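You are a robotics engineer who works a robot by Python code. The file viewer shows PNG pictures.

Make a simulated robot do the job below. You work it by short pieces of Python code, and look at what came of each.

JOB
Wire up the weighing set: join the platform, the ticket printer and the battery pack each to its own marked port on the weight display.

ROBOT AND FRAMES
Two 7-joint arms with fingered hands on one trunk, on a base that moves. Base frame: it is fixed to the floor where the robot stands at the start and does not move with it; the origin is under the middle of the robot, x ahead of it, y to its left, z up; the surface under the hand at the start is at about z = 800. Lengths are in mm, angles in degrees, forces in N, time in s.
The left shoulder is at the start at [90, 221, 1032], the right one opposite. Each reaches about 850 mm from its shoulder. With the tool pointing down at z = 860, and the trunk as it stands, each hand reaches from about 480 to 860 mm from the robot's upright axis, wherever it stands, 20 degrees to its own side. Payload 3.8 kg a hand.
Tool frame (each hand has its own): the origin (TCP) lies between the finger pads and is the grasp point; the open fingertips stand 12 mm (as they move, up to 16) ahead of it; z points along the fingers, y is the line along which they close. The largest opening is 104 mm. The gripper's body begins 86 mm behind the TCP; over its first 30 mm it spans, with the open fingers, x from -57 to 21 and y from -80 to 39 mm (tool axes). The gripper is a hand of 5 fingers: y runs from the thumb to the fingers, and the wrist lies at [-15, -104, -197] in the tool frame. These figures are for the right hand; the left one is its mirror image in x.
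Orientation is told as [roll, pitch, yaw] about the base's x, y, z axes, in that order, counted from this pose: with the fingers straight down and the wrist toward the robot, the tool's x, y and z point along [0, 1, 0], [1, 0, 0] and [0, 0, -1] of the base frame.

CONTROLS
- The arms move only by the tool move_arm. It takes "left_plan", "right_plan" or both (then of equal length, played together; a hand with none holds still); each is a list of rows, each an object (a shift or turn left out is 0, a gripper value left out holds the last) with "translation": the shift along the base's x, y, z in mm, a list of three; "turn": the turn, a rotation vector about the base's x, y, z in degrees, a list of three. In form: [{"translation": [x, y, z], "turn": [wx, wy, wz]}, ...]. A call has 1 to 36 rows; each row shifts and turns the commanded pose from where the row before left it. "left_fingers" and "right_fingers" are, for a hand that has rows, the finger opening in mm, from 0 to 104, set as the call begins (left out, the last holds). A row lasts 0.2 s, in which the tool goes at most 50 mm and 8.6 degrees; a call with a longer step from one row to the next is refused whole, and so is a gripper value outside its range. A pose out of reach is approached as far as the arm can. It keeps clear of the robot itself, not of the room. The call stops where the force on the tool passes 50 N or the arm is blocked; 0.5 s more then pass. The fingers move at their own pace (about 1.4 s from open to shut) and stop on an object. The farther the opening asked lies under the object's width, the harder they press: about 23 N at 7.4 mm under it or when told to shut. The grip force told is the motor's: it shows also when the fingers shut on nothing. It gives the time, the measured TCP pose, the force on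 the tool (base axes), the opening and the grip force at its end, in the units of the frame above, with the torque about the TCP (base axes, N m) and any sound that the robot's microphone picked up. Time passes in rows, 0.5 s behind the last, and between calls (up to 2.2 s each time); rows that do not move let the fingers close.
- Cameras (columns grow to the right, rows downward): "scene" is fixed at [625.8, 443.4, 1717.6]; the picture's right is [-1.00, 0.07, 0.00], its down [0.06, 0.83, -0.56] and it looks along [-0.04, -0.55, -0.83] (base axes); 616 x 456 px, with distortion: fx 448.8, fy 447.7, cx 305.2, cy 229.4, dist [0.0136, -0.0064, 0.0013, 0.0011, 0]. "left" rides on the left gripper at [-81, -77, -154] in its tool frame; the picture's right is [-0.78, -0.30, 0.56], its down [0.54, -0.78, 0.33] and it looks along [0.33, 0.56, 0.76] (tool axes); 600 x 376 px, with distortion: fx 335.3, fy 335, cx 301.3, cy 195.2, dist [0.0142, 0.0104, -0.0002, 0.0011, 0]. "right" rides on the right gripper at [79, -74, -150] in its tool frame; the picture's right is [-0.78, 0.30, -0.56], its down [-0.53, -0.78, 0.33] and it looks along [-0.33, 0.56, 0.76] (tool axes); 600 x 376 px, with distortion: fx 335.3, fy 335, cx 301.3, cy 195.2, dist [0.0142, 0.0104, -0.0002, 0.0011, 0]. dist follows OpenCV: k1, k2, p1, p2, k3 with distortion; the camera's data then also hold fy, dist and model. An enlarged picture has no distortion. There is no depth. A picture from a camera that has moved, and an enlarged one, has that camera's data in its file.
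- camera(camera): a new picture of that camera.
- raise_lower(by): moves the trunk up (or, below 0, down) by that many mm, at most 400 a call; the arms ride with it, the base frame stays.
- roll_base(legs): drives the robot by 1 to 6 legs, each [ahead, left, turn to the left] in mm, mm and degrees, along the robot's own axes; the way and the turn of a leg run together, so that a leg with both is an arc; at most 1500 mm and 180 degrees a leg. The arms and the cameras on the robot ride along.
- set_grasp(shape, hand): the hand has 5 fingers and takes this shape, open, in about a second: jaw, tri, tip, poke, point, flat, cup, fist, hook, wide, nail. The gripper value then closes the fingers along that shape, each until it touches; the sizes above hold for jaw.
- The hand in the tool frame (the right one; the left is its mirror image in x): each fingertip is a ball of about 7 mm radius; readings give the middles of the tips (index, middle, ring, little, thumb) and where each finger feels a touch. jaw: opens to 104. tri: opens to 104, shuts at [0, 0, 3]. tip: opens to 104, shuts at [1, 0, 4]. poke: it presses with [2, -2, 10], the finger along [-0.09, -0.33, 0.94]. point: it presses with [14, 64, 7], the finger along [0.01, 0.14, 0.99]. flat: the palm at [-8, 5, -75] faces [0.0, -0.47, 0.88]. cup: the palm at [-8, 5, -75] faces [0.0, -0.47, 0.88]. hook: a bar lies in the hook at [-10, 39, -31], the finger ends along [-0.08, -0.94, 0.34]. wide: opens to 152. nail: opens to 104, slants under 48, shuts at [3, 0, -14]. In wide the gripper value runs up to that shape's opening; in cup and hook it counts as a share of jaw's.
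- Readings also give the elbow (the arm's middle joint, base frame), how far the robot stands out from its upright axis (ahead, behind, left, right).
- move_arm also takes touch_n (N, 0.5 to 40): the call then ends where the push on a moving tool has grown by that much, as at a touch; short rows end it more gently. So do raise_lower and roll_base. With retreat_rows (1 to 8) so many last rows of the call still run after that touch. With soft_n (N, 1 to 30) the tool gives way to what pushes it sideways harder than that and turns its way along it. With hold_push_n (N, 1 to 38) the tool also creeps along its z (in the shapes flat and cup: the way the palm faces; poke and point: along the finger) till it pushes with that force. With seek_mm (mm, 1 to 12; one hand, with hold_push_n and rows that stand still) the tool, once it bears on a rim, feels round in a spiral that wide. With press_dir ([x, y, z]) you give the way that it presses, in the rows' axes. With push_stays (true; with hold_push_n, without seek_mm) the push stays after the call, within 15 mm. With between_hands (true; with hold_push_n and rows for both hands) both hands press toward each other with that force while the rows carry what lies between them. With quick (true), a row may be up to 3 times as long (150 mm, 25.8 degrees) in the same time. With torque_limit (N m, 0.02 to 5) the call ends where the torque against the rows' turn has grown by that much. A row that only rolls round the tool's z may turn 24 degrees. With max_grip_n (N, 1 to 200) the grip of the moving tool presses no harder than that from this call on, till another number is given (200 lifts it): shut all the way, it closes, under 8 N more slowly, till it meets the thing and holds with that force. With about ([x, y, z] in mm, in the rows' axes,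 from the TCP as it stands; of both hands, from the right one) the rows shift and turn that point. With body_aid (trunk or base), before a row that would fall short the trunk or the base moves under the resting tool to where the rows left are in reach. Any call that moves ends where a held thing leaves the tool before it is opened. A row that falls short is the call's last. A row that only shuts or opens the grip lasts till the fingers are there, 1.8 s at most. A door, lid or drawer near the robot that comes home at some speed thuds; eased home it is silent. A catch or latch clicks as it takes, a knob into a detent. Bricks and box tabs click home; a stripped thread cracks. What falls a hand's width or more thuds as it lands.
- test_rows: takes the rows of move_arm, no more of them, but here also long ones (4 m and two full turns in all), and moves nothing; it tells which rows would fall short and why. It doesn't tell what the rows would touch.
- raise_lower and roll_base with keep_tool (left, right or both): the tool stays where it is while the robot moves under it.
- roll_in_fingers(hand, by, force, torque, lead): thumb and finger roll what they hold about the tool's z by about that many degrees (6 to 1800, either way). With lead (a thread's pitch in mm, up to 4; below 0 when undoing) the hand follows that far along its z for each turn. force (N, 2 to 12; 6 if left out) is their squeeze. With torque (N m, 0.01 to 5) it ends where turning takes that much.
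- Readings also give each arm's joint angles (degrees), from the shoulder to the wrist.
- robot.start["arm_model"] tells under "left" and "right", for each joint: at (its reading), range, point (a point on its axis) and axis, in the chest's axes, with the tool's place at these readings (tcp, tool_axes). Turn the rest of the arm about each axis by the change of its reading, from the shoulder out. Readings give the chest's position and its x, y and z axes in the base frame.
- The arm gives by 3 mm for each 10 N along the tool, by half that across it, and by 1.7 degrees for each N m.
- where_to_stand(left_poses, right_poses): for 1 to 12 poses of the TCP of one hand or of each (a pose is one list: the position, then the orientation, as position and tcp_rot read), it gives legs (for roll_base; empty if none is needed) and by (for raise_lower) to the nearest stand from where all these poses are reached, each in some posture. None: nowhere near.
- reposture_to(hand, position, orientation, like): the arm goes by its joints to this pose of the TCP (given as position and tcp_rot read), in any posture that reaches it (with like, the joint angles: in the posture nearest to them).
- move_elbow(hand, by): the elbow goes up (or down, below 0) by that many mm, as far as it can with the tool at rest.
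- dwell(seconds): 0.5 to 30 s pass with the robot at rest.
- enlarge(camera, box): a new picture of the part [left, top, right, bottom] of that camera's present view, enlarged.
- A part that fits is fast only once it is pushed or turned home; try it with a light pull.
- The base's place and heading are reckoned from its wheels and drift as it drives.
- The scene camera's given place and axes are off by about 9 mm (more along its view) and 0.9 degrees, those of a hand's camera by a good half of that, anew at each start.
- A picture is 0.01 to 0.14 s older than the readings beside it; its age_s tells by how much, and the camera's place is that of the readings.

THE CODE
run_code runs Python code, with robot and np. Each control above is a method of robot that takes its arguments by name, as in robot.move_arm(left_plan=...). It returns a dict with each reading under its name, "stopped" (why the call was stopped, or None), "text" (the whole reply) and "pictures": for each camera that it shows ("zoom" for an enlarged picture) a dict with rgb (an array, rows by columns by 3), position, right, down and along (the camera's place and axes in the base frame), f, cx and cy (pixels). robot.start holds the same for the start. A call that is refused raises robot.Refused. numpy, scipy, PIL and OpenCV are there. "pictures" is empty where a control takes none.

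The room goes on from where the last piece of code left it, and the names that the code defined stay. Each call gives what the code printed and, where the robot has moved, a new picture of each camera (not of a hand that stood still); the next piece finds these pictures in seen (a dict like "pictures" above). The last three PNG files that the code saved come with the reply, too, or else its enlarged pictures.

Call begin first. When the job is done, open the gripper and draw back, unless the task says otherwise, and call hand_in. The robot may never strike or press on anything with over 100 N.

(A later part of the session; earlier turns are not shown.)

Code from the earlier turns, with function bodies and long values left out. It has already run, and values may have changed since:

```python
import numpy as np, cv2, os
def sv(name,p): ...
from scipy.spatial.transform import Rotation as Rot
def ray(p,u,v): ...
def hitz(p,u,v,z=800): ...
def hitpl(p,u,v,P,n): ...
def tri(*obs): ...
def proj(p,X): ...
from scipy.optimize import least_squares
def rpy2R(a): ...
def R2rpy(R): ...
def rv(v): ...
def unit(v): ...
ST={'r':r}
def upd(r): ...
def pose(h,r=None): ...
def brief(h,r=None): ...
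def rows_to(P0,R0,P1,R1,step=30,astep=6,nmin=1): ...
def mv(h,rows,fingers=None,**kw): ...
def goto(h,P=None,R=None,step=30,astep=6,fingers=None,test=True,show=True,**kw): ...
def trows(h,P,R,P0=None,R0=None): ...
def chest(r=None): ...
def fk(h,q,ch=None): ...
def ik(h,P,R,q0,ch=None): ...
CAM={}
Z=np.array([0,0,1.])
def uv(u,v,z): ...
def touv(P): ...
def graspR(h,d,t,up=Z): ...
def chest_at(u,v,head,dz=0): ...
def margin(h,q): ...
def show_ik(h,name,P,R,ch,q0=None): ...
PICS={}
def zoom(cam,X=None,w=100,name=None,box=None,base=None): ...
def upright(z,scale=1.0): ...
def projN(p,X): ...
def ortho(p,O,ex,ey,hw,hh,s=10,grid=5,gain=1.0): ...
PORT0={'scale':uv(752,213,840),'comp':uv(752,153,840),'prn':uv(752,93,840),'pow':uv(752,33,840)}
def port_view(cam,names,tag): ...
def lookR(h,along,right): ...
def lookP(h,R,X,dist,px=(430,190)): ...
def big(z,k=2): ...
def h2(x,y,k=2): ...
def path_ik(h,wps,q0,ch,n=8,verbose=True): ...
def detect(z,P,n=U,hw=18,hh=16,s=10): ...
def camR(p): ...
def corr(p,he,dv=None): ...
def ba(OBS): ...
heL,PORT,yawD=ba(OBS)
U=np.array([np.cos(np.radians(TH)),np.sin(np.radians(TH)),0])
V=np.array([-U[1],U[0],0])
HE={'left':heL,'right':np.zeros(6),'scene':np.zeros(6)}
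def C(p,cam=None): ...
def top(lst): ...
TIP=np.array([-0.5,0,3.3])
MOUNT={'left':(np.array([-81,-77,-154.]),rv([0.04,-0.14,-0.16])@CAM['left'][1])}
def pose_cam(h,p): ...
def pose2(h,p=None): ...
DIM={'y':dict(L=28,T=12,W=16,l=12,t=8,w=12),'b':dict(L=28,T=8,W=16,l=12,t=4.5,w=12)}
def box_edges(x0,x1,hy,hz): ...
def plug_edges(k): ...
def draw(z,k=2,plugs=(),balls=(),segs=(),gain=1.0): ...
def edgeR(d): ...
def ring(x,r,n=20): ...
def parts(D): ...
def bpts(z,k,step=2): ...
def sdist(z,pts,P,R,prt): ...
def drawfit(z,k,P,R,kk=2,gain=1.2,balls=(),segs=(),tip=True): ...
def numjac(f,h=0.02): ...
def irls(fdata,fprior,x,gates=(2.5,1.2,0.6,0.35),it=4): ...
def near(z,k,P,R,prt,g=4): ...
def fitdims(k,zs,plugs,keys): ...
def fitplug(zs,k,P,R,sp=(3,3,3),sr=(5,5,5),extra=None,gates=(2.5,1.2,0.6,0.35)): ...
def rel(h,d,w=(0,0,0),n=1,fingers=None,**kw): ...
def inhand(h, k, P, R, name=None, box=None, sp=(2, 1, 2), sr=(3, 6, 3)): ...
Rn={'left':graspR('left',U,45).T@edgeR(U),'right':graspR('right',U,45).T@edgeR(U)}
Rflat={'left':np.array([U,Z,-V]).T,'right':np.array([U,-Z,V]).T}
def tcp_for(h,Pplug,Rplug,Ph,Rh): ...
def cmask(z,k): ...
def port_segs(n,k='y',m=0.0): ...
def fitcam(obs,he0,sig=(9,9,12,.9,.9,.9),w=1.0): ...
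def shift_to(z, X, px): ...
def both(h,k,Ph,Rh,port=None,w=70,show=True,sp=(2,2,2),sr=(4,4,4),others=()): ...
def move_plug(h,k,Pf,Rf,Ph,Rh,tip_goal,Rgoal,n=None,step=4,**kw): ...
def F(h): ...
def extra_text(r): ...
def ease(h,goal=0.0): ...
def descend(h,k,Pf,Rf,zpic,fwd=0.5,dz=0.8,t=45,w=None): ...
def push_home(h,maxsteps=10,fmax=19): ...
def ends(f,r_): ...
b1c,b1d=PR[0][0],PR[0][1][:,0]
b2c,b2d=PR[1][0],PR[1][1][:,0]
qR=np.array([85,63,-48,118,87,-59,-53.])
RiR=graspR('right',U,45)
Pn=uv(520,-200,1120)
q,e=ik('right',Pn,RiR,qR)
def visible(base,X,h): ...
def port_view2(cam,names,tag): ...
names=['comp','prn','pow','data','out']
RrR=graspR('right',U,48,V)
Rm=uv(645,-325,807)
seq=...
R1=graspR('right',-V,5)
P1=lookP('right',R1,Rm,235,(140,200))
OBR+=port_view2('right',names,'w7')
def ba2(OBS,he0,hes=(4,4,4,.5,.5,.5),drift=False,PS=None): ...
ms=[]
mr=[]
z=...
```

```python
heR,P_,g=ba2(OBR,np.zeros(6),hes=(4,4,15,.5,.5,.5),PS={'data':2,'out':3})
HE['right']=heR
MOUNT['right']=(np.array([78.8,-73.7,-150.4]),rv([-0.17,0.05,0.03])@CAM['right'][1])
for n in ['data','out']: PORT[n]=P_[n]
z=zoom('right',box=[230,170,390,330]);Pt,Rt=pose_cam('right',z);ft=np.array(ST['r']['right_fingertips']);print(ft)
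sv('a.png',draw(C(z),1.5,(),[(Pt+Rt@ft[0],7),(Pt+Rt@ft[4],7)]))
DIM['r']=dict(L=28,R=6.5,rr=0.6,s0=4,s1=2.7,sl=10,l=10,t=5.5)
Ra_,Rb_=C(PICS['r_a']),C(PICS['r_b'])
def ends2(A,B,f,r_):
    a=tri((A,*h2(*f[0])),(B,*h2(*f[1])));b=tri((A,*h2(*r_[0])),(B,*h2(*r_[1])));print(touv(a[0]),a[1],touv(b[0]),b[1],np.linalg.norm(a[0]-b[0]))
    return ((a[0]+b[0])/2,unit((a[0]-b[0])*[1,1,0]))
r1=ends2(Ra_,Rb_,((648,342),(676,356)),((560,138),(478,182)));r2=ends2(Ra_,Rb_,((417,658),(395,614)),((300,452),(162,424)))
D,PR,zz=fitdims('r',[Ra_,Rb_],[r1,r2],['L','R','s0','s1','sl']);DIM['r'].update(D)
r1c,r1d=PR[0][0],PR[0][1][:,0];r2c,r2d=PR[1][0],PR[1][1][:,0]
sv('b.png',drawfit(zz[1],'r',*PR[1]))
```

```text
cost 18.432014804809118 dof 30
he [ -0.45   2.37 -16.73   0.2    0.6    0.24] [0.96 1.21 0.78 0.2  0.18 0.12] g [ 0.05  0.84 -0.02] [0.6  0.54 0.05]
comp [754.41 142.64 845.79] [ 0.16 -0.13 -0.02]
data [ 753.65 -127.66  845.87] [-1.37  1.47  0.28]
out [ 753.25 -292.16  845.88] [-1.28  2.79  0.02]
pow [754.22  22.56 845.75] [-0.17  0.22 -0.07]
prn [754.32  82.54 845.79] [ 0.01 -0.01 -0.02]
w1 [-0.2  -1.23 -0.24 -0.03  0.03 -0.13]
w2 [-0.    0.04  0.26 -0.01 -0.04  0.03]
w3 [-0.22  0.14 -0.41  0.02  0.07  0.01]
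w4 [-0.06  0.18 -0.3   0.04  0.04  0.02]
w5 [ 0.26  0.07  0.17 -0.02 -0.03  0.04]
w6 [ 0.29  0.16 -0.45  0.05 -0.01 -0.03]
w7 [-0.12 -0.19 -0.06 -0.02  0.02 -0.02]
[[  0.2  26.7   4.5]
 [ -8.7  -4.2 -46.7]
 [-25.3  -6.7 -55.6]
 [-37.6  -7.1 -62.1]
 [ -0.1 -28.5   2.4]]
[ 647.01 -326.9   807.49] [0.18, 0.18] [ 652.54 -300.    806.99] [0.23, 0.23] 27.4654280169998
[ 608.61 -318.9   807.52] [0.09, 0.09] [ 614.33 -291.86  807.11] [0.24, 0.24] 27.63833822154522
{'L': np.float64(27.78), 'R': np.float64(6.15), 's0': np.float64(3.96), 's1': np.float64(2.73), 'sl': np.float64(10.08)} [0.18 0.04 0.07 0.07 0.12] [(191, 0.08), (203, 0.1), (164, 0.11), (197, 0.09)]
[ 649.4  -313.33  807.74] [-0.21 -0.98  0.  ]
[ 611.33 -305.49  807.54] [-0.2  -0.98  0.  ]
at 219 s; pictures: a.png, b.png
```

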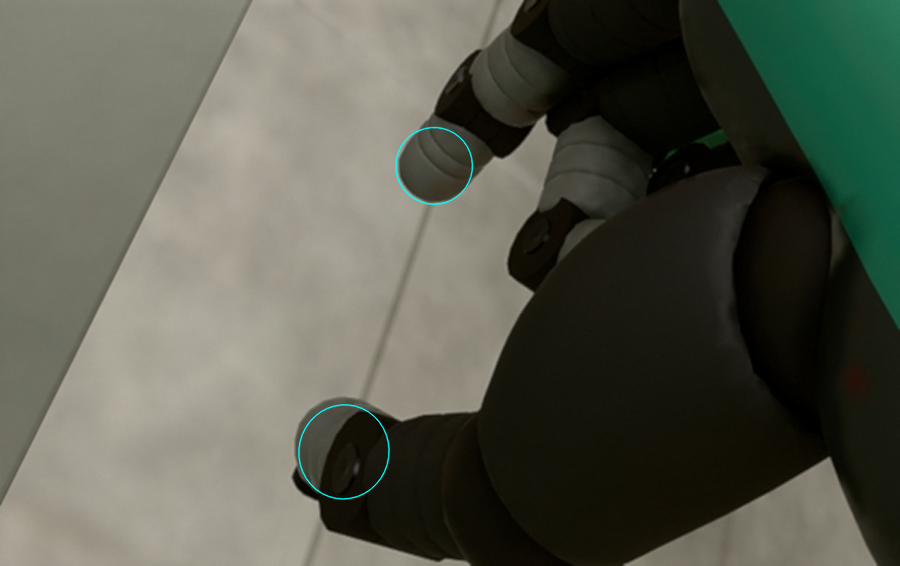

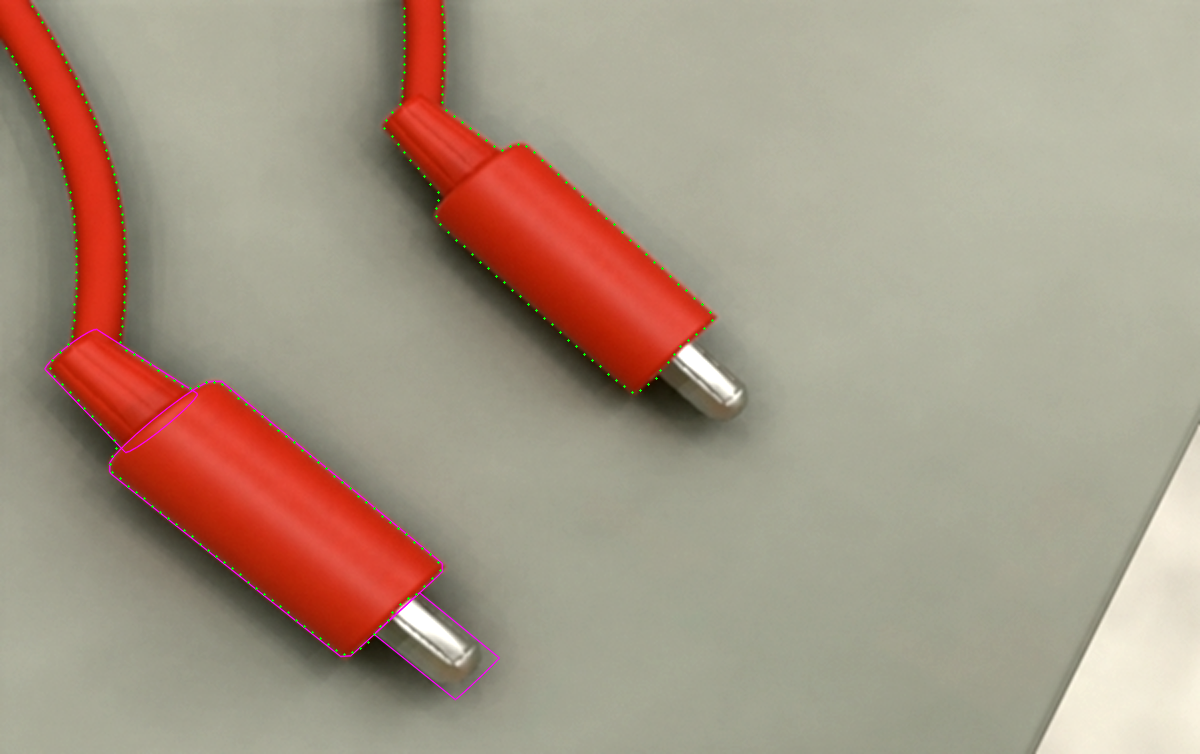

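```python
DIM['r'].update(l=9,L=28)
b1c[2]=b2c[2]=809
for bu,bv in [(4,81),(4,200),(4,260),(4,320),(-40,260)]:
    print(bu,bv);ch=chest_at(bu,bv,-21.1)
    q0=ik('right',b2c,graspR('right',b2d,48),np.array([82,49,-56,100,21,-98,16.]),ch)[0]
    path_ik('right',[('b2',b2c,graspR('right',b2d,48)),('up',b2c+Z*90,graspR('right',b2d,48)),('roll',uv(680,-129,900),RrR),('data',uv(740,-129,845),RrR),('pre',uv(680,82,890),RrR),('prn',uv(740,82,845),RrR)],q0,ch,n=4)
```

```text
4 81
   b2 emax 0.0 q [ 102.    2.  -99.   92.   37. -115.   58.] mmin 0 elb [ 379. -129. 1005.] wr [410. 194. 952.]
   up emax 0.0 q [ 117.    2.  -98.   94.   52. -115.   57.] mmin 0 elb [ 376. -131. 1084.] wr [ 410.  194. 1042.]
   roll emax 0.0 q [ 128.   21. -122.   89.   59.  -83.  -67.] mmin 9 elb [ 353. -228. 1121.] wr [ 544.   14. 1004.]
   data emax 0.0 q [ 117.   13. -124.   69.   57.  -75.  -71.] mmin 23 elb [ 374. -187. 1073.] wr [604.  14. 949.]
   pre emax 0.0 q [ 116.  -17. -116.   50.   65.  -90.  -71.] mmin 6 elb [ 360.  -38. 1067.] wr [544. 225. 994.]
   prn emax 12.7 q [ 97. -23. -90.  25.  30. -82. -86.] mmin 0 elb [344.  -6. 991.] wr [589. 211. 951.]
4 200
   b2 emax 0.0 q [  95.   26.  -93.  112.   26. -115.   51.] mmin 0 elb [ 355. -129.  980.] wr [410. 194. 952.]
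   up emax 0.0 q [ 114.   26.  -95.  114.   44. -115.   52.] mmin 0 elb [ 358. -130. 1066.] wr [ 410.  194. 1042.]
   roll emax 0.0 q [ 128.   40. -122.   96.   50.  -78.  -75.] mmin 11 elb [ 312. -197. 1105.] wr [ 544.   14. 1004.]
   data emax 0.0 q [ 118.   30. -122.   76.   49.  -69.  -76.] mmin 24 elb [ 347. -154. 1070.] wr [604.  14. 949.]
   pre emax 0.0 q [ 119.    8. -114.   78.   58.  -90.  -67.] mmin 25 elb [ 375.  -42. 1088.] wr [544. 225. 994.]
   prn emax 0.0 q [ 111.   -1. -116.   54.   56.  -80.  -74.] mmin 22 elb [ 379.    3. 1043.] wr [604. 225. 949.]
4 260
   b2 emax 0.0 q [  73.   35.  -71.  119.    6. -115.   31.] mmin 0 elb [ 302. -113.  903.] wr [410. 194. 952.]
   up emax 0.0 q [ 106.   38.  -88.  121.   36. -115.   43.] mmin 0 elb [ 331. -125. 1032.] wr [ 410.  194. 1042.]
   roll emax 0.0 q [ 120.   51. -113.   96.   43.  -77.  -84.] mmin 11 elb [ 284. -177. 1072.] wr [ 544.   14. 1004.]
   data emax 0.0 q [ 112.   40. -113.   77.   43.  -68.  -84.] mmin 34 elb [ 325. -133. 1046.] wr [604.  14. 949.]
   pre emax 0.0 q [ 115.   20. -107.   86.   48.  -93.  -71.] mmin 22 elb [ 367.  -43. 1067.] wr [544. 225. 994.]
   prn emax 0.0 q [ 108.   11. -109.   65.   46.  -82.  -76.] mmin 25 elb [ 378.    1. 1034.] wr [604. 225. 949.]
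4 320
   b2 emax 0.0 q [  70.   47.  -67.  123.    8. -109.   30.] mmin 6 elb [ 268. -100.  914.] wr [410. 194. 952.]
   up emax 0.0 q [  85.   47.  -66.  126.   22. -115.   27.] mmin 0 elb [ 290. -102.  965.] wr [ 410.  194. 1042.]
   roll emax 0.0 q [100.  60. -86.  95.  34. -78. -97.] mmin 11 elb [ 254. -143. 1016.] wr [ 544.   14. 1004.]
   data emax 0.0 q [ 96.  47. -88.  74.  32. -68. -97.] mmin 40 elb [ 299. -102.  995.] wr [604.  14. 949.]
   pre emax 0.0 q [ 99.  32. -87.  92.  31. -98. -83.] mmin 17 elb [ 345.  -38. 1002.] wr [544. 225. 994.]
   prn emax 0.0 q [ 96.  23. -89.  71.  29. -86. -86.] mmin 20 elb [361.   5. 986.] wr [604. 225. 949.]
-40 260
   b2 emax 0.0 q [  75.   32.  -70.  109.    7. -109.   29.] mmin 6 elb [ 269. -100.  907.] wr [410. 194. 952.]
   up emax 0.0 q [  90.   33.  -71.  111.   20. -115.   27.] mmin 0 elb [ 292. -104.  968.] wr [ 410.  194. 1042.]
   roll emax 0.0 q [105.  46. -93.  84.  37. -78. -94.] mmin 11 elb [ 263. -157. 1028.] wr [ 544.   14. 1004.]
   data emax 0.0 q [100.  33. -94.  60.  36. -67. -96.] mmin 39 elb [ 300. -101. 1003.] wr [604.  14. 949.]
   pre emax 0.0 q [104.  17. -93.  72.  36. -93. -83.] mmin 22 elb [ 330.  -24. 1019.] wr [544. 225. 994.]
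   prn emax 0.0 q [100.   4. -94.  44.  35. -78. -89.] mmin 25 elb [334.  42. 997.] wr [604. 225. 949.]
at 219 s; pictures: none, as the robot has not moved
```

```python
r=goto('right',uv(600,-200,1020),graspR('right',-V,30),fingers=28,show=False)
Rl=graspR('left',unit(V-0.5*U),30);print(trows('left',uv(470,520,1020),Rl)[:200])
r=goto('left',uv(470,520,1020),Rl)
```

```text
every row is in reach
left fingertips at the last pose, as now bent (base frame): [[635.0, 332.0, 1018.0], [615.0, 310.0, 1067.0], [611.0, 321.0, 1082.0], [609.0, 328.0, 1093.0], [598.0, 327.0, 1019.0
left t 224.6 stop: None P [617.6, 325.5, 1020.5] rpy [30.1, 0.1, 6.8] F [0.1, 0.5, 0.3] w 24.2 gf 0.1 q [13.5, 112.9, 22.0, 118.2, 72.7, -97.8, 46.8] elb [321.5, 481.8, 1158.7]
   err [-0.76 -4.55  0.5 ] rot 0.15
at 225 s; pictures: scene, right, left
```

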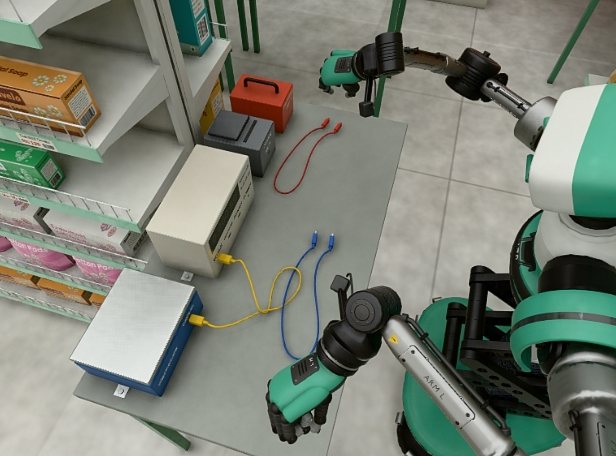

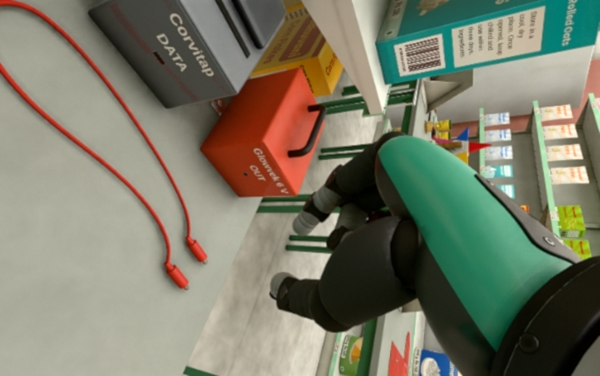

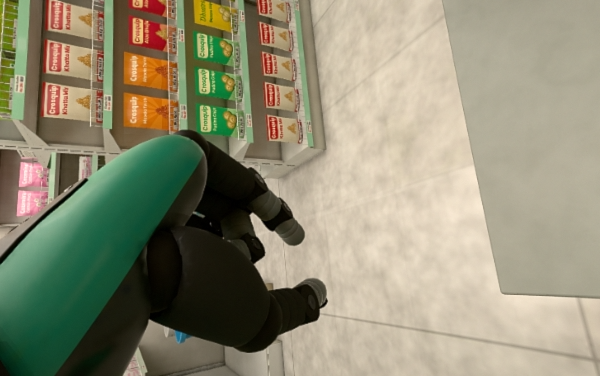

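```python
r=goto('left',uv(470,480,1020),graspR('left',unit(U+0.5*V),20),show=False)
r=upd(robot.roll_base(legs=[[-25,250,0]]));print(r['stopped'],r['robot x, y, heading'],touv(np.r_[r['robot x, y, heading'][:2],0]))
OB2=[]
for tag,P,R_ in [('x1',uv(640,-30,935),RiR),('x2',uv(660,-90,905),RrR),('x3',uv(665,110,905),RrR)]:
    t=trows('right',P,R_)
    if not t.startswith('every'): print(tag,t[:300]);break
    r=goto('right',P,R_,show=False)
    if r['stopped']: print(r['stopped']);break
    OB2+=port_view2('right',names,tag)
brief('right')
```

```text
None [100.3, 317.0, -21.9] [-13.01 332.23   0.  ]
x1 comp [ 0.06  2.8  -2.8 ] [13.7  5.8 77.5]
x1 prn [ 0.06  2.78 -2.79] [13.7  5.8 77.2]
x1 pow [ 0.06  2.89 -2.81] [ 6.8  6.6 34.3]
x2 data [0.02 0.95 1.26] [12.8  5.4 59.4]
x2 out [0.05 2.32 1.04] [ 6.5  6.5 31.5]
x3 prn [ 0.01  0.29 -0.08] [13.3  5.7 62.1]
x3 pow [ 0.03  1.21 -0.7 ] [ 6.7  6.6 33.2]
x3 data [ 0.05  2.36 -0.73] [12.6  5.5 67. ]
right t 240.0 stop: None P [663.6, -119.3, 904.8] rpy [0.9, 89.6, 119.3] F [0.3, 0.1, -0.5] w 26.0 gf 0.1 q [94.1, 27.8, -78.4, 89.1, 26.2, -101.3, -88.5] elb [306.6, -118.9, 982.8]
at 240 s; pictures: scene, right, left, 353_zoom.png, 354_zoom.png, 355_zoom.png
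```

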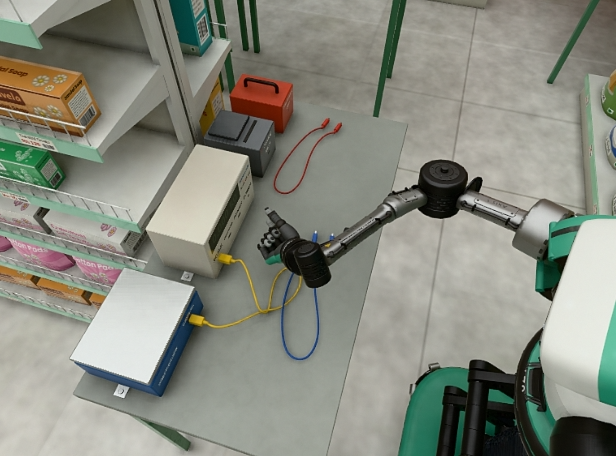

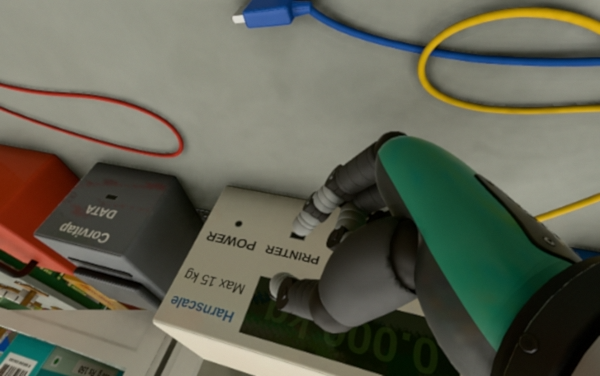

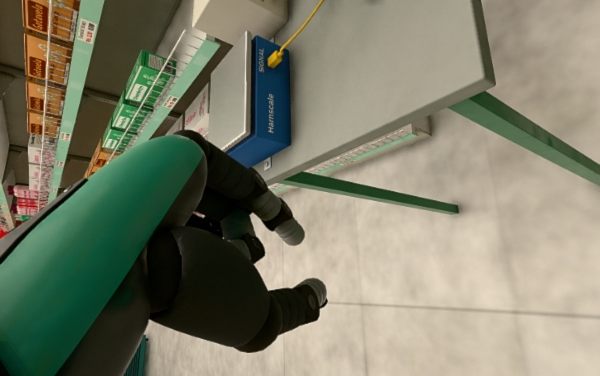

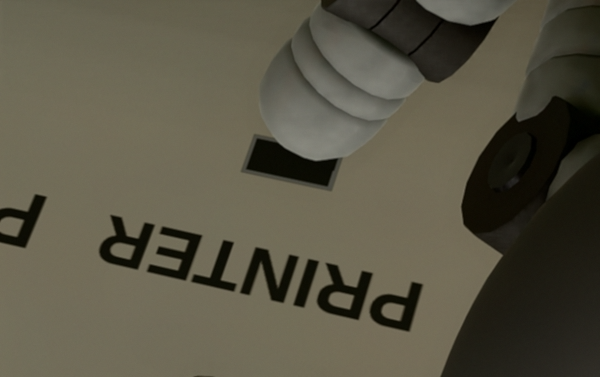

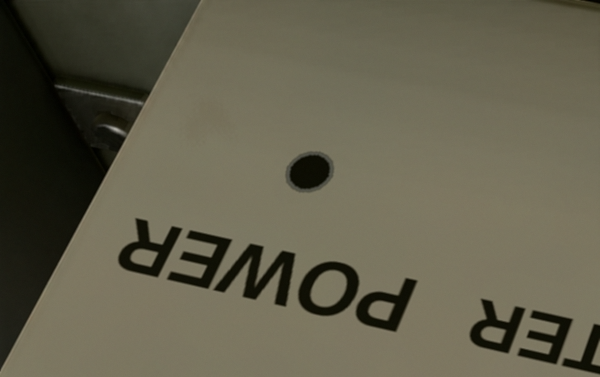

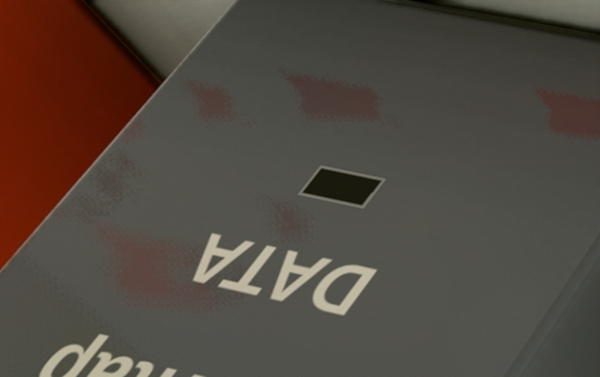

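```python
OB2=[o for o in OB2 if (o[0],o[1])!=('x3','prn')]
he_,P_,g=ba2(OB2,heR,hes=(.7,.7,.7,.12,.12,.12),drift=True,PS={'data':.7,'out':.7})
# scene calibration in the old frame, with DATA and OUT as well
SOB=[]
for n in ['sig','scale','comp','prn','pow','data','out']:
    z=PICS['s_'+n];d=detect(C(z),PORT[n],hw=20,hh=25)
    if d is not None: SOB.append((n,z,proj(C(z),d[0])))
def reframe(g):
    c=PORT['prn'].copy();T=lambda X:rv([0,0,g[2]])@(X-c)+c+np.array([g[0],g[1],0])
    for n in PORT: PORT[n]=T(PORT[n])
    G_=globals()
    for n in ['b1c','b2c','r1c','r2c']: G_[n]=T(G_[n])
    G_['TH']+=g[2];G_['U']=rv([0,0,g[2]])@U;G_['V']=rv([0,0,g[2]])@V
    HE['scene']=fitcam([(z,PORT[n],px) for n,z,px in SOB],np.zeros(6),sig=(12,12,15,1,1,1),w=.3)
    G_['Rflat']={'left':np.array([U,Z,-V]).T,'right':np.array([U,-Z,V]).T}
reframe(g)
for n in PORT: print(n,touv(PORT[n]))
TIPR=TIP*[-1,1,1]
Rg=graspR('right',b2d,48);Pg=b2c-Rg@TIPR
print(trows('right',Pg+Z*80,Rg)[:300])
```

```text
cost 7.888417053891138 dof 14
he [  0.34   2.76 -17.18   0.14   0.67   0.15] [0.6  0.61 0.64 0.11 0.1  0.1 ] g [1.78 1.47 0.18] [1.39 0.92 0.2 ]
comp [754.32 142.69 845.83] [ 0.08 -0.08  0.01]
data [ 753.92 -127.6   845.84] [ 0.27  0.06 -0.03]
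out [ 753.29 -291.97  845.84] [ 0.05  0.19 -0.05]
pow [754.25  22.39 845.77] [-0.13  0.05 -0.04]
prn [754.31  82.53 845.79] [ 0.   -0.02 -0.03]
x1 [ 0.15 -0.34  0.66 -0.01 -0.12 -0.03]
x2 [-0.11  0.27 -0.27  0.02  0.05  0.02]
x3 [-0.05  0.06  0.32 -0.08 -0.01 -0.01]
cam [ 1.28  6.5   9.66 -0.09 -0.16 -1.13] res mm [ 0.19 -0.04  0.05  0.17 -0.08  0.11 -0.1   0.02 -0.33 -0.25  0.16 -0.15  0.09  0.16]
scale [755.61 202.56 845.81]
comp [755.68 142.35 845.81]
prn [755.75  82.14 845.81]
pow [755.82  21.93 845.81]
data [ 755.09 -128.07  845.87]
out [ 754.68 -292.57  845.88]
sig [756.02 352.48 845.75]
every row is in reach
right fingertips at the last pose, as now bent (base frame): [[544.0, -119.0, 889.0], [527.0, -83.0, 930.0], [523.0, -86.0, 948.0], [521.0, -89.0, 960.0], [503.0, -109.0, 889.0]]
at 240 s; pictures: scene
```

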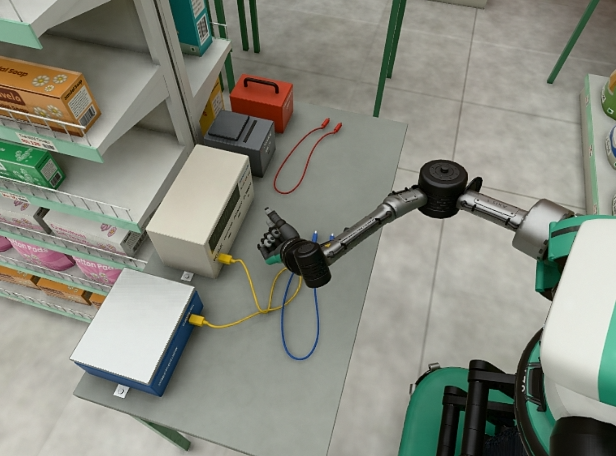

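```python
r=goto('right',Pg+Z*100,Rg,fingers=19,show=False)
r=goto('right',Pg+Z*35,Rg)
z=zoom('right',box=[180,180,340,320],name='g5');G=C(z)
Pf,Rf=fitplug([G],'b',b2c,edgeR(b2d),sp=(2,2,1),sr=(.3,.3,3));print(touv(Pf),touv(Rf[:,0]))
Pt,Rt=pose_cam('right',z);ft=np.array(ST['r']['right_fingertips']);print(ft)
sv('a.png',drawfit(G,'b',Pf,Rf,balls=[(Pt+Rt@ft[0],7),(Pt+Rt@ft[4],7)]))
```

```text
right t 246.3 stop: None P [525.9, -109.6, 846.9] rpy [-47.9, 0.0, -12.3] F [-0.3, -0.3, -0.1] w 16.4 gf 0.0 q [66.4, 42.9, -55.8, 121.0, 6.6, -108.6, 19.1] elb [207.3, -155.9, 901.6]
   err [ 0.23 -0.11  0.32] rot 0.42
fit dx [ 2.67  0.66 -0.56 -0.01  0.07  0.17] sd [0.59 0.28 0.28 0.27 0.22 0.26] [(143, 0.11)]
[533.15  68.69 808.44] [ 0.12 -0.99 -0.  ]
[[ -0.5  16.1   3.8]
 [ -8.9  -3.2 -46.9]
 [-25.3  -6.7 -55.6]
 [-37.   -8.1 -62.5]
 [  1.2 -17.2   2.9]]
at 246 s; pictures: scene, right, a.png
```

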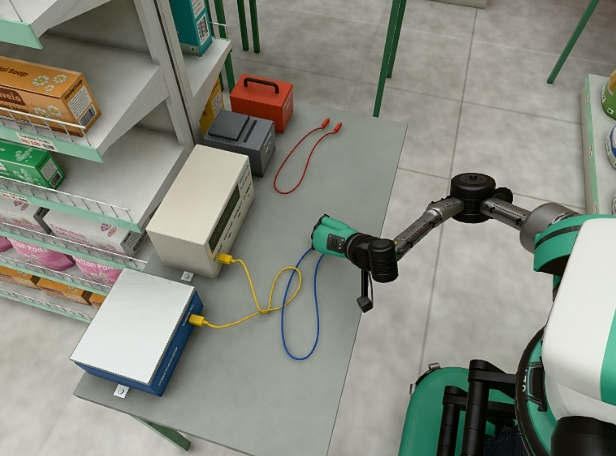

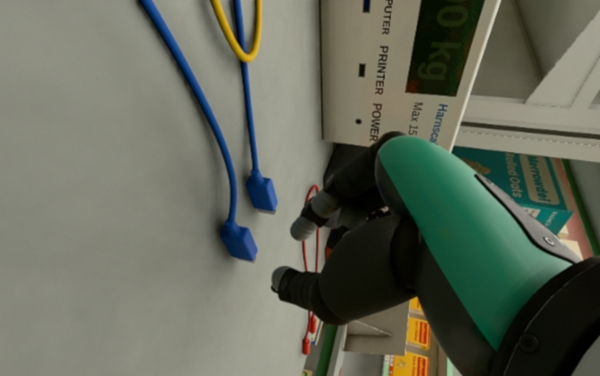

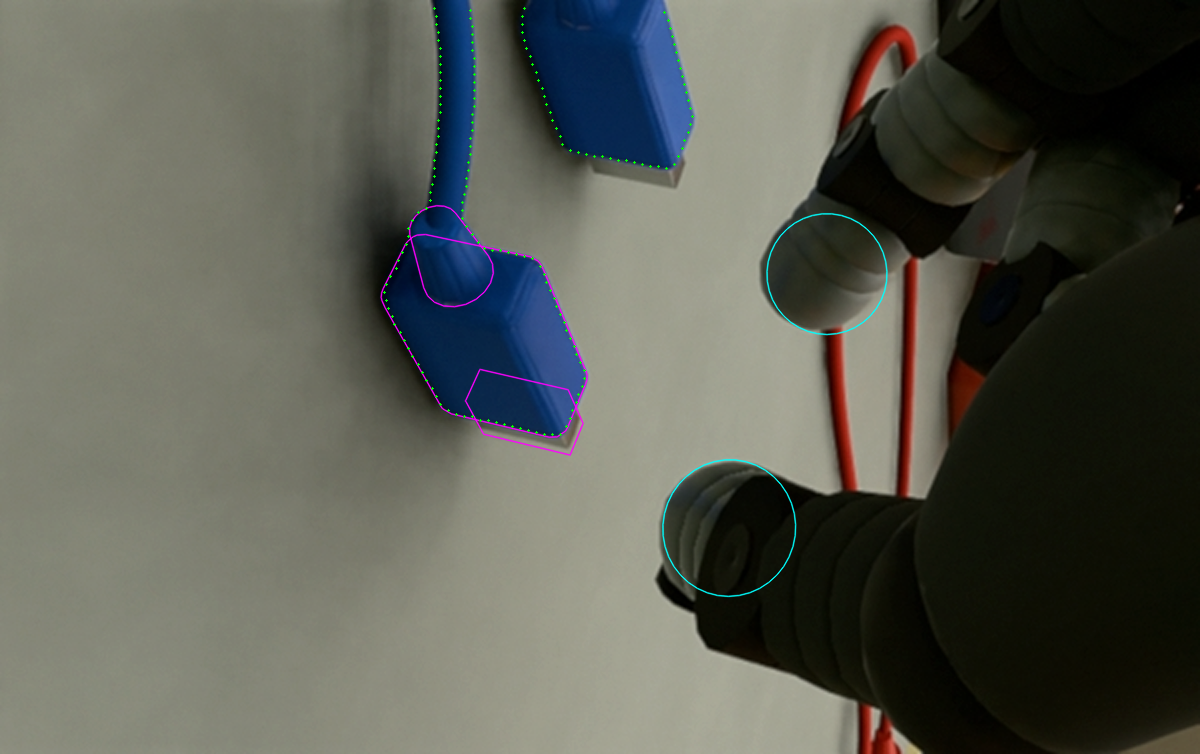

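```python
Pf,Rf=descend('right','b',Pf,Rf,PICS['g5'],fwd=-1,dz=1.5,t=48)
```

```text
descend [ -0.46  -1.51 -34.73] [-0.09  0.03 -0.17]
right t 249.6 stop: None P [524.5, -111.3, 809.8] rpy [-47.8, -0.1, -12.6] F [-0.8, 0.4, 1.5] w 16.4 gf 0.0 q [63.8, 43.9, -58.6, 119.8, 4.2, -105.5, 22.6] elb [199.1, -156.0, 896.2]
    {'right_touch': [[3.3, 18.4, 13.0], None, None, None, [2.6, -21.3, 12.8]]}
fit dx [-0.05 -0.22 -0.95 -0.04 -0.02 -0.55] sd [0.56 0.27 0.16 0.27 0.19 0.31] [(145, 0.11)]
tips rel. plug [ 0.03 -0.62  0.66]
at 250 s; pictures: scene, right, a.png
```

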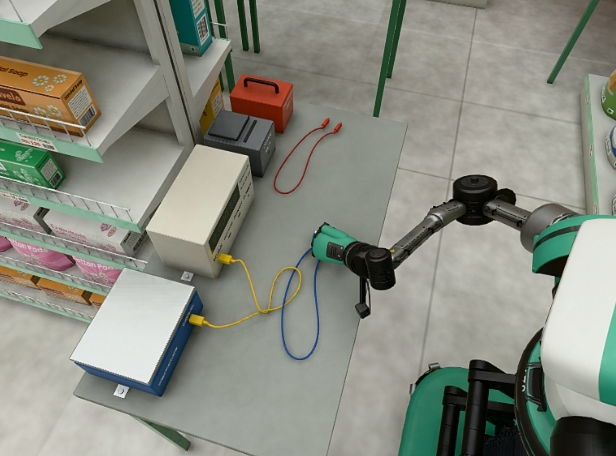

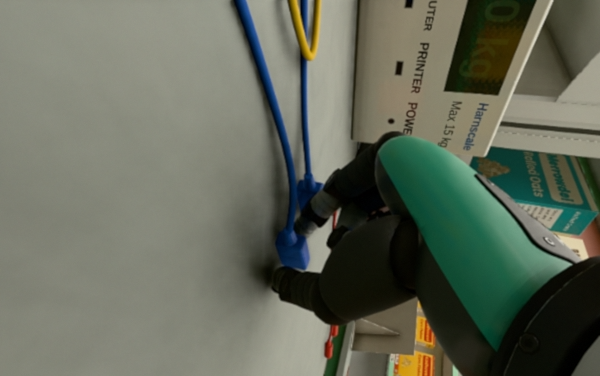

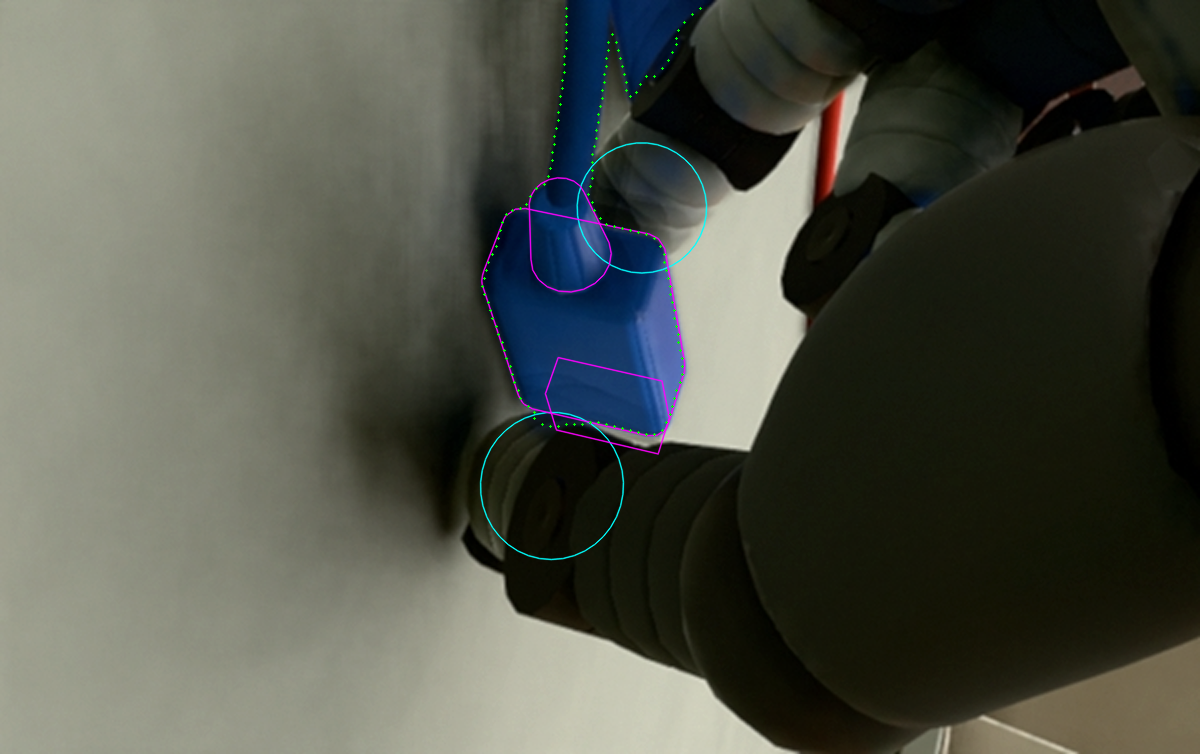

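```python
r=rel('right',Z*1.3+Rf[:,1]*0.4,n=1)
r=mv('right',[{}]*6,fingers=0);brief('right')
r=rel('right',[0,0,40],n=8);brief('right')
Rn['right']=graspR('right',U,48).T@edgeR(U)
Ph,Rh,img=inhand('right','b',TIPR,Rn['right']);sv('c.png',img)
print(Ph,Rot.from_matrix(Rn['right'].T@Rh).as_rotvec(degrees=True))
print(touv(graspR('right',U,48,V)@Rn['right'][:,1]),touv(Rflat['right'][:,1]))
```

```text
right t 252.4 stop: None P [524.8, -110.9, 812.3] rpy [-47.8, -0.1, -12.6] F [0.06, 0.12, 0.22] w 4.1 gf 23.2 q [64.0, 43.8, -58.5, 119.8, 4.3, -105.6, 22.5] elb [199.9, -157.6, 891.8]
    {'right_touch': [[0.8, 3.9, 4.5], None, None, None, [-0.3, -5.7, 3.0]]}
right t 254.5 stop: None P [526.0, -110.8, 852.3] rpy [-47.8, -0.1, -12.6] F [0.5, -0.8, -0.4] w 4.1 gf 23.1 q [67.4, 43.0, -55.4, 121.2, 7.4, -109.5, 18.8] elb [210.5, -157.7, 904.1]
    {'right_touch': [[1.4, 4.2, 3.8], None, None, None, [0.3, -5.6, 2.6]]}
fit dx [ 1.59  0.85 -2.36 -5.51 -0.09 -0.96] sd [0.61 0.31 0.18 1.16 0.3  0.61] [(115, 0.13)]
[1.19 0.85 6.06] [-5.51 -0.09 -0.96]
[ 0. -0. -1.] [ 0.  0. -1.]
at 255 s; pictures: scene, right, c.png
```

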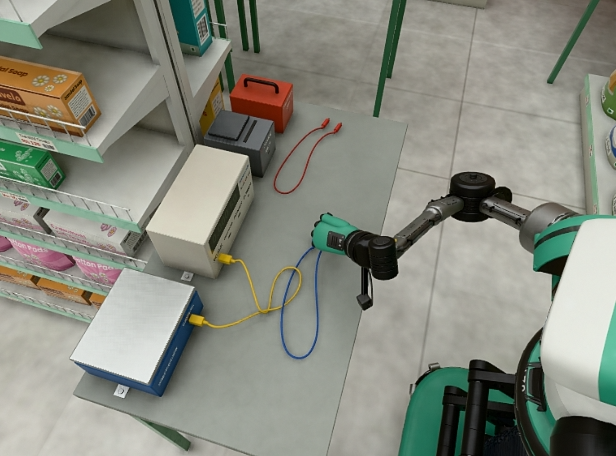

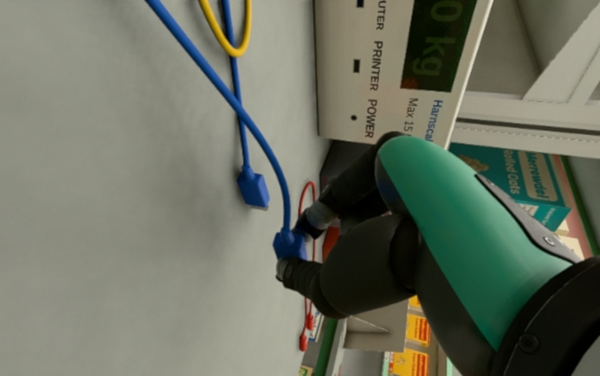

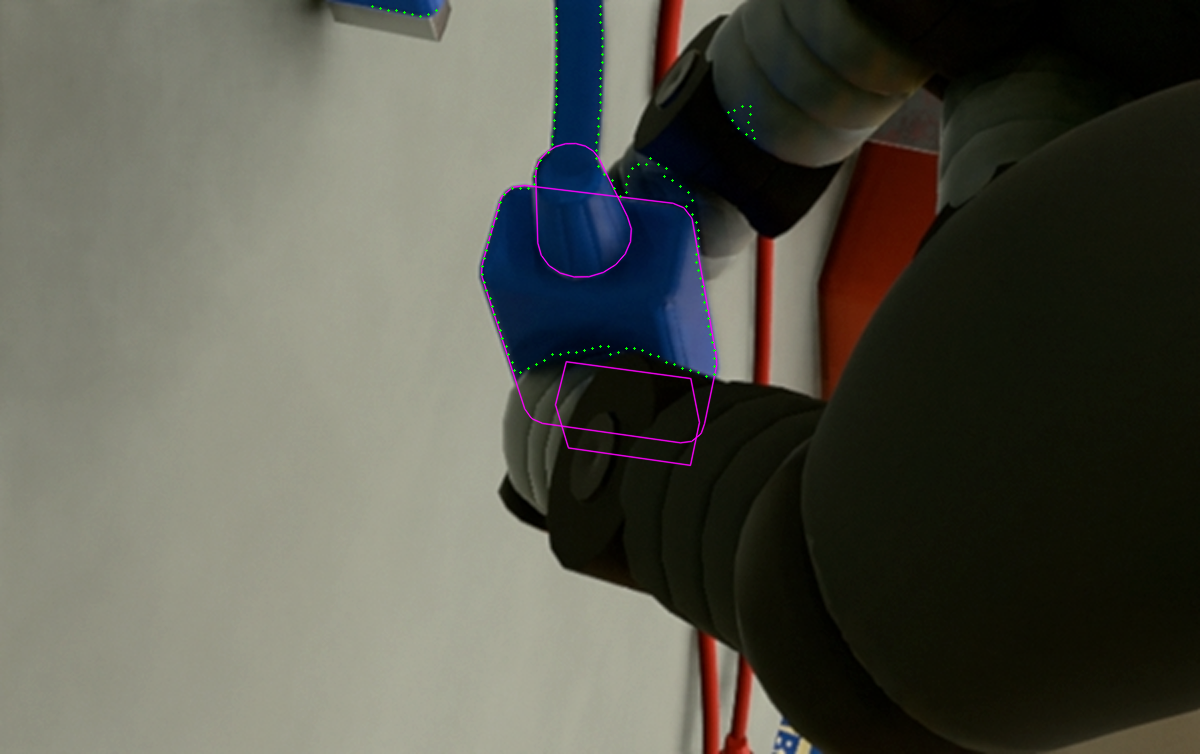

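```python
r=rel('right',Z*25-V*20,n=4)
P,R_=pose('right');print(trows('right',uv(540,-140,880),R_)[:200])
r=goto('right',uv(540,-140,880),R_,step=10)
z=zoom('scene',box=[230,150,390,370]);sv('a.png',z)
```

```text
every row is in reach
right fingertips at the last pose, as now bent (base frame): [[466.0, -316.0, 875.0], [466.0, -276.0, 924.0], [463.0, -280.0, 941.0], [460.0, -284.0, 954.0], [449.0, -312.0, 877.
right t 260.7 stop: None P [461.4, -312.2, 877.8] rpy [-47.8, -0.1, -12.6] F [-0.1, 0.3, 0.7] w 4.1 gf 23.0 q [56.6, 76.4, -38.3, 117.1, 27.4, -78.1, 12.1] elb [68.5, -203.7, 985.3]
    {'right_touch': [[1.3, 4.0, 4.8], None, None, None, [1.4, -6.3, 3.0]]}
   err [-0.25  0.98 -2.2 ] rot 0.0
at 261 s; pictures: scene, right, a.png
```

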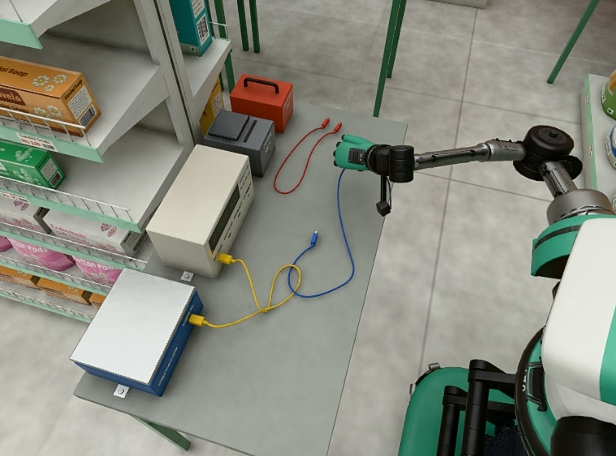

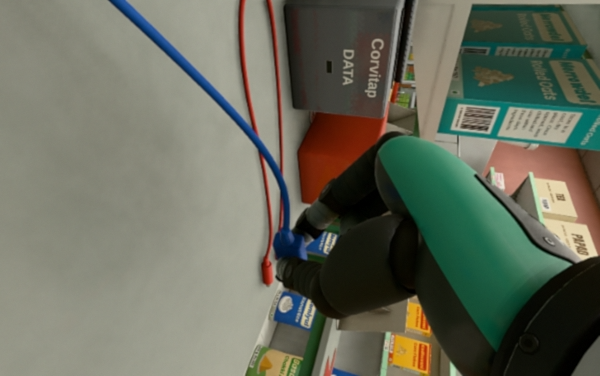

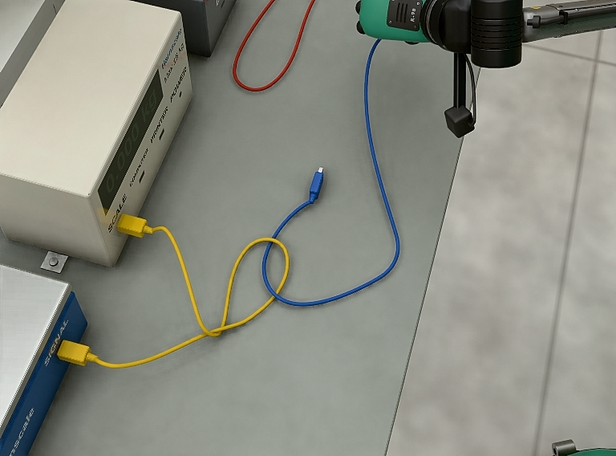

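```python
Pw,Rw=tcp_for('right',PORT['data']-U*(23+40)+Z*40,Rflat['right'],Ph,Rh);print(touv(Pw),trows('right',Pw,Rw)[:200])
r=goto('right',Pw,Rw,step=10,astep=5)
Ph,Rh,Pf,Rf,Ps=both('right','b',Ph,Rh,'data',w=60);print(Ph,Rot.from_matrix(Rn['right'].T@Rh).as_rotvec(degrees=True))
```

```text
[ 688.41 -123.23  887.26] every row is in reach
right fingertips at the last pose, as now bent (base frame): [[607.0, -351.0, 880.0], [586.0, -293.0, 894.0], [596.0, -278.0, 898.0], [604.0, -268.0, 901.0], [606.0, -351.0, 898.
right t 266.1 stop: None P [606.6, -348.1, 887.0] rpy [-36.5, 84.3, 82.0] F [-0.1, -0.8, -0.7] w 4.1 gf 22.5 q [84.5, 52.8, -63.8, 85.2, 31.8, -77.1, -107.6] elb [197.2, -188.2, 971.9]
    {'right_touch': [[1.2, 4.2, 4.5], None, None, None, [0.4, -6.7, 3.0]]}
   err [-0.47 -0.89 -0.26] rot 0.28
fit dx [-3.15 -1.9   0.63  0.48  0.3  -0.72 -0.6  -0.08  0.23] sd [0.49 0.29 0.13 0.67 0.24 0.43] [(116, 0.1), (88, 0.11)]
tip-port own [-43.29  -1.26  43.06] scene [-42.75  -0.98  42.83]
plug dir [ 1.   -0.    0.01] thin axis [ 0.01  0.01 -1.  ]
[ 2.72 -0.92  3.16] [-5.03  0.17 -1.69]
at 266 s; pictures: scene, right, a.png, b.png
```

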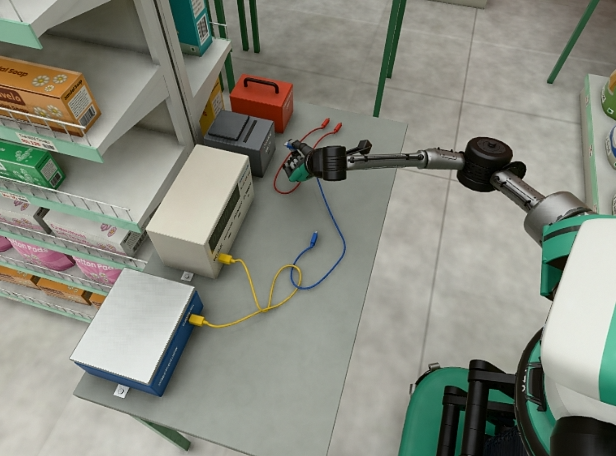

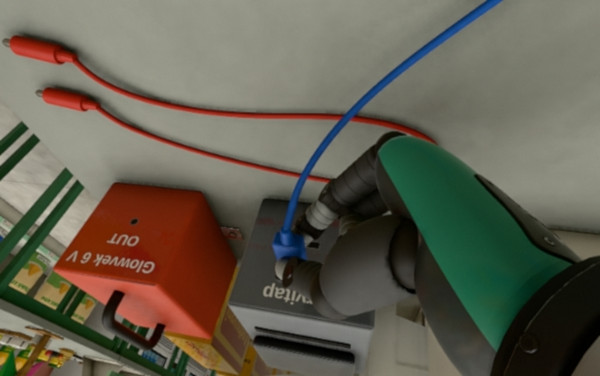

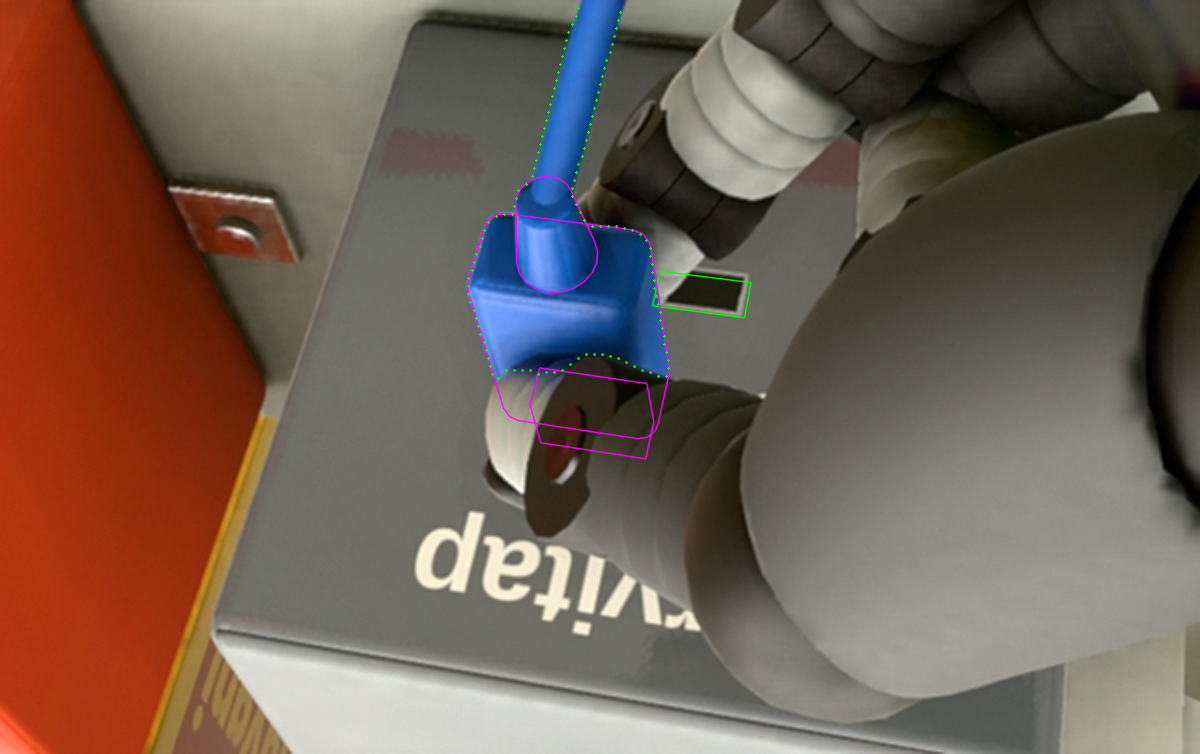

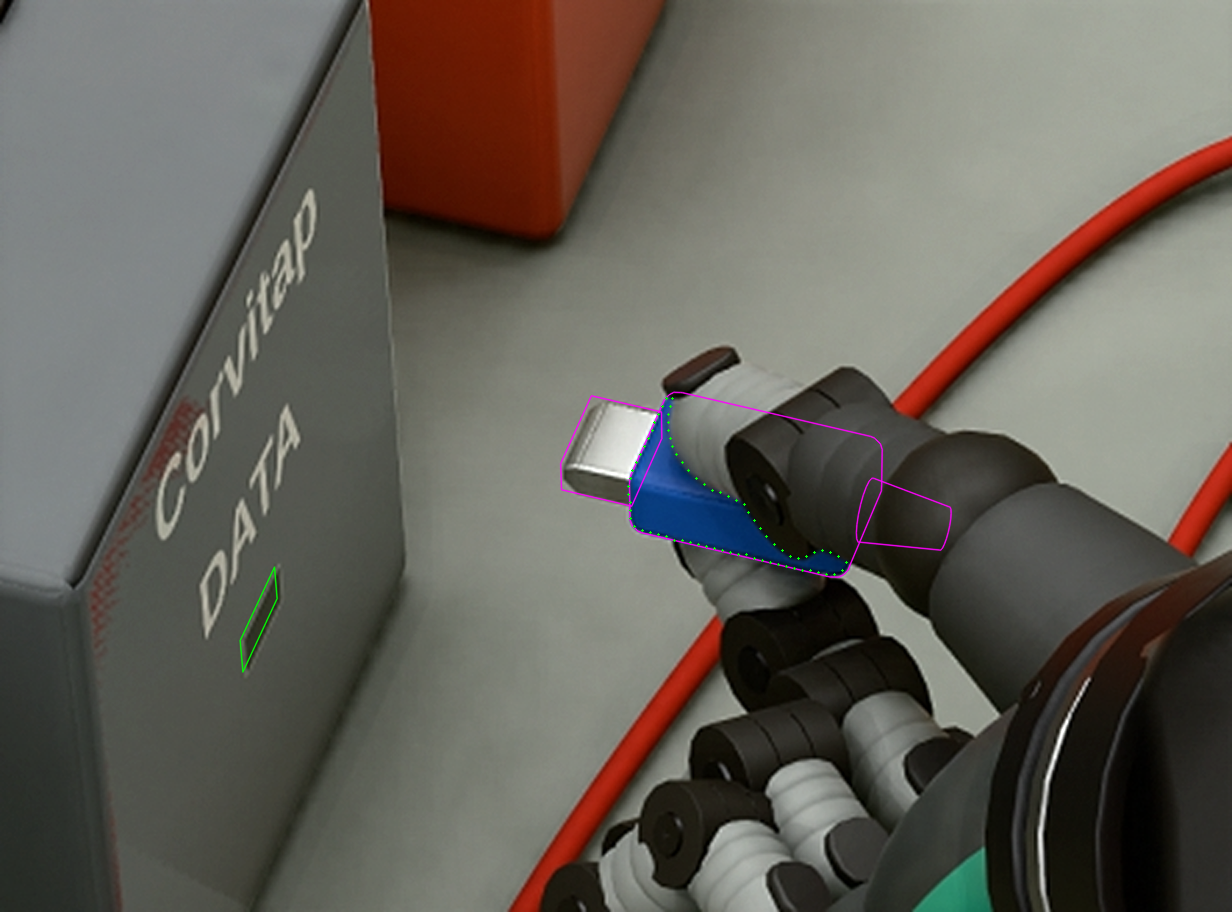

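```python
r=move_plug('right','b',Ps,Rf,Ph,Rh,PORT['data']-U*7-0.6*Z-0.2*V,Rflat['right'],touch_n=3)
Ph,Rh,Pf,Rf,Ps=both('right','b',Ph,Rh,'data',w=60);print(Ph,Rot.from_matrix(Rn['right'].T@Rh).as_rotvec(degrees=True))
```

```text
move [ 35.74   0.76 -43.19] turn [-0.47  0.68  0.05]
right t 269.7 stop: None P [639.7, -359.8, 842.6] rpy [-31.0, 84.4, 87.2] F [0.3, -0.7, 0.0] w 4.1 gf 23.3 q [83.5, 45.0, -65.5, 72.0, 28.8, -70.4, -108.4] elb [229.2, -174.1, 959.8]
    {'right_touch': [[1.0, 4.1, 4.6], None, None, None, [1.4, -5.7, 2.9]]}
fit dx [-1.04 -0.65  0.23 -0.31 -0.25 -0.3  -1.35 -0.65  0.53] sd [0.49 0.3  0.13 0.68 0.25 0.46] [(113, 0.11), (83, 0.12)]
tip-port own [-8.83 -0.68  0.21] scene [-7.78  0.38 -0.32]
plug dir [1.   0.   0.01] thin axis [ 0.01 -0.   -1.  ]
[ 3.21 -1.52  2.17] [-5.35 -0.08 -1.98]
at 270 s; pictures: scene, right, a.png, b.png
```

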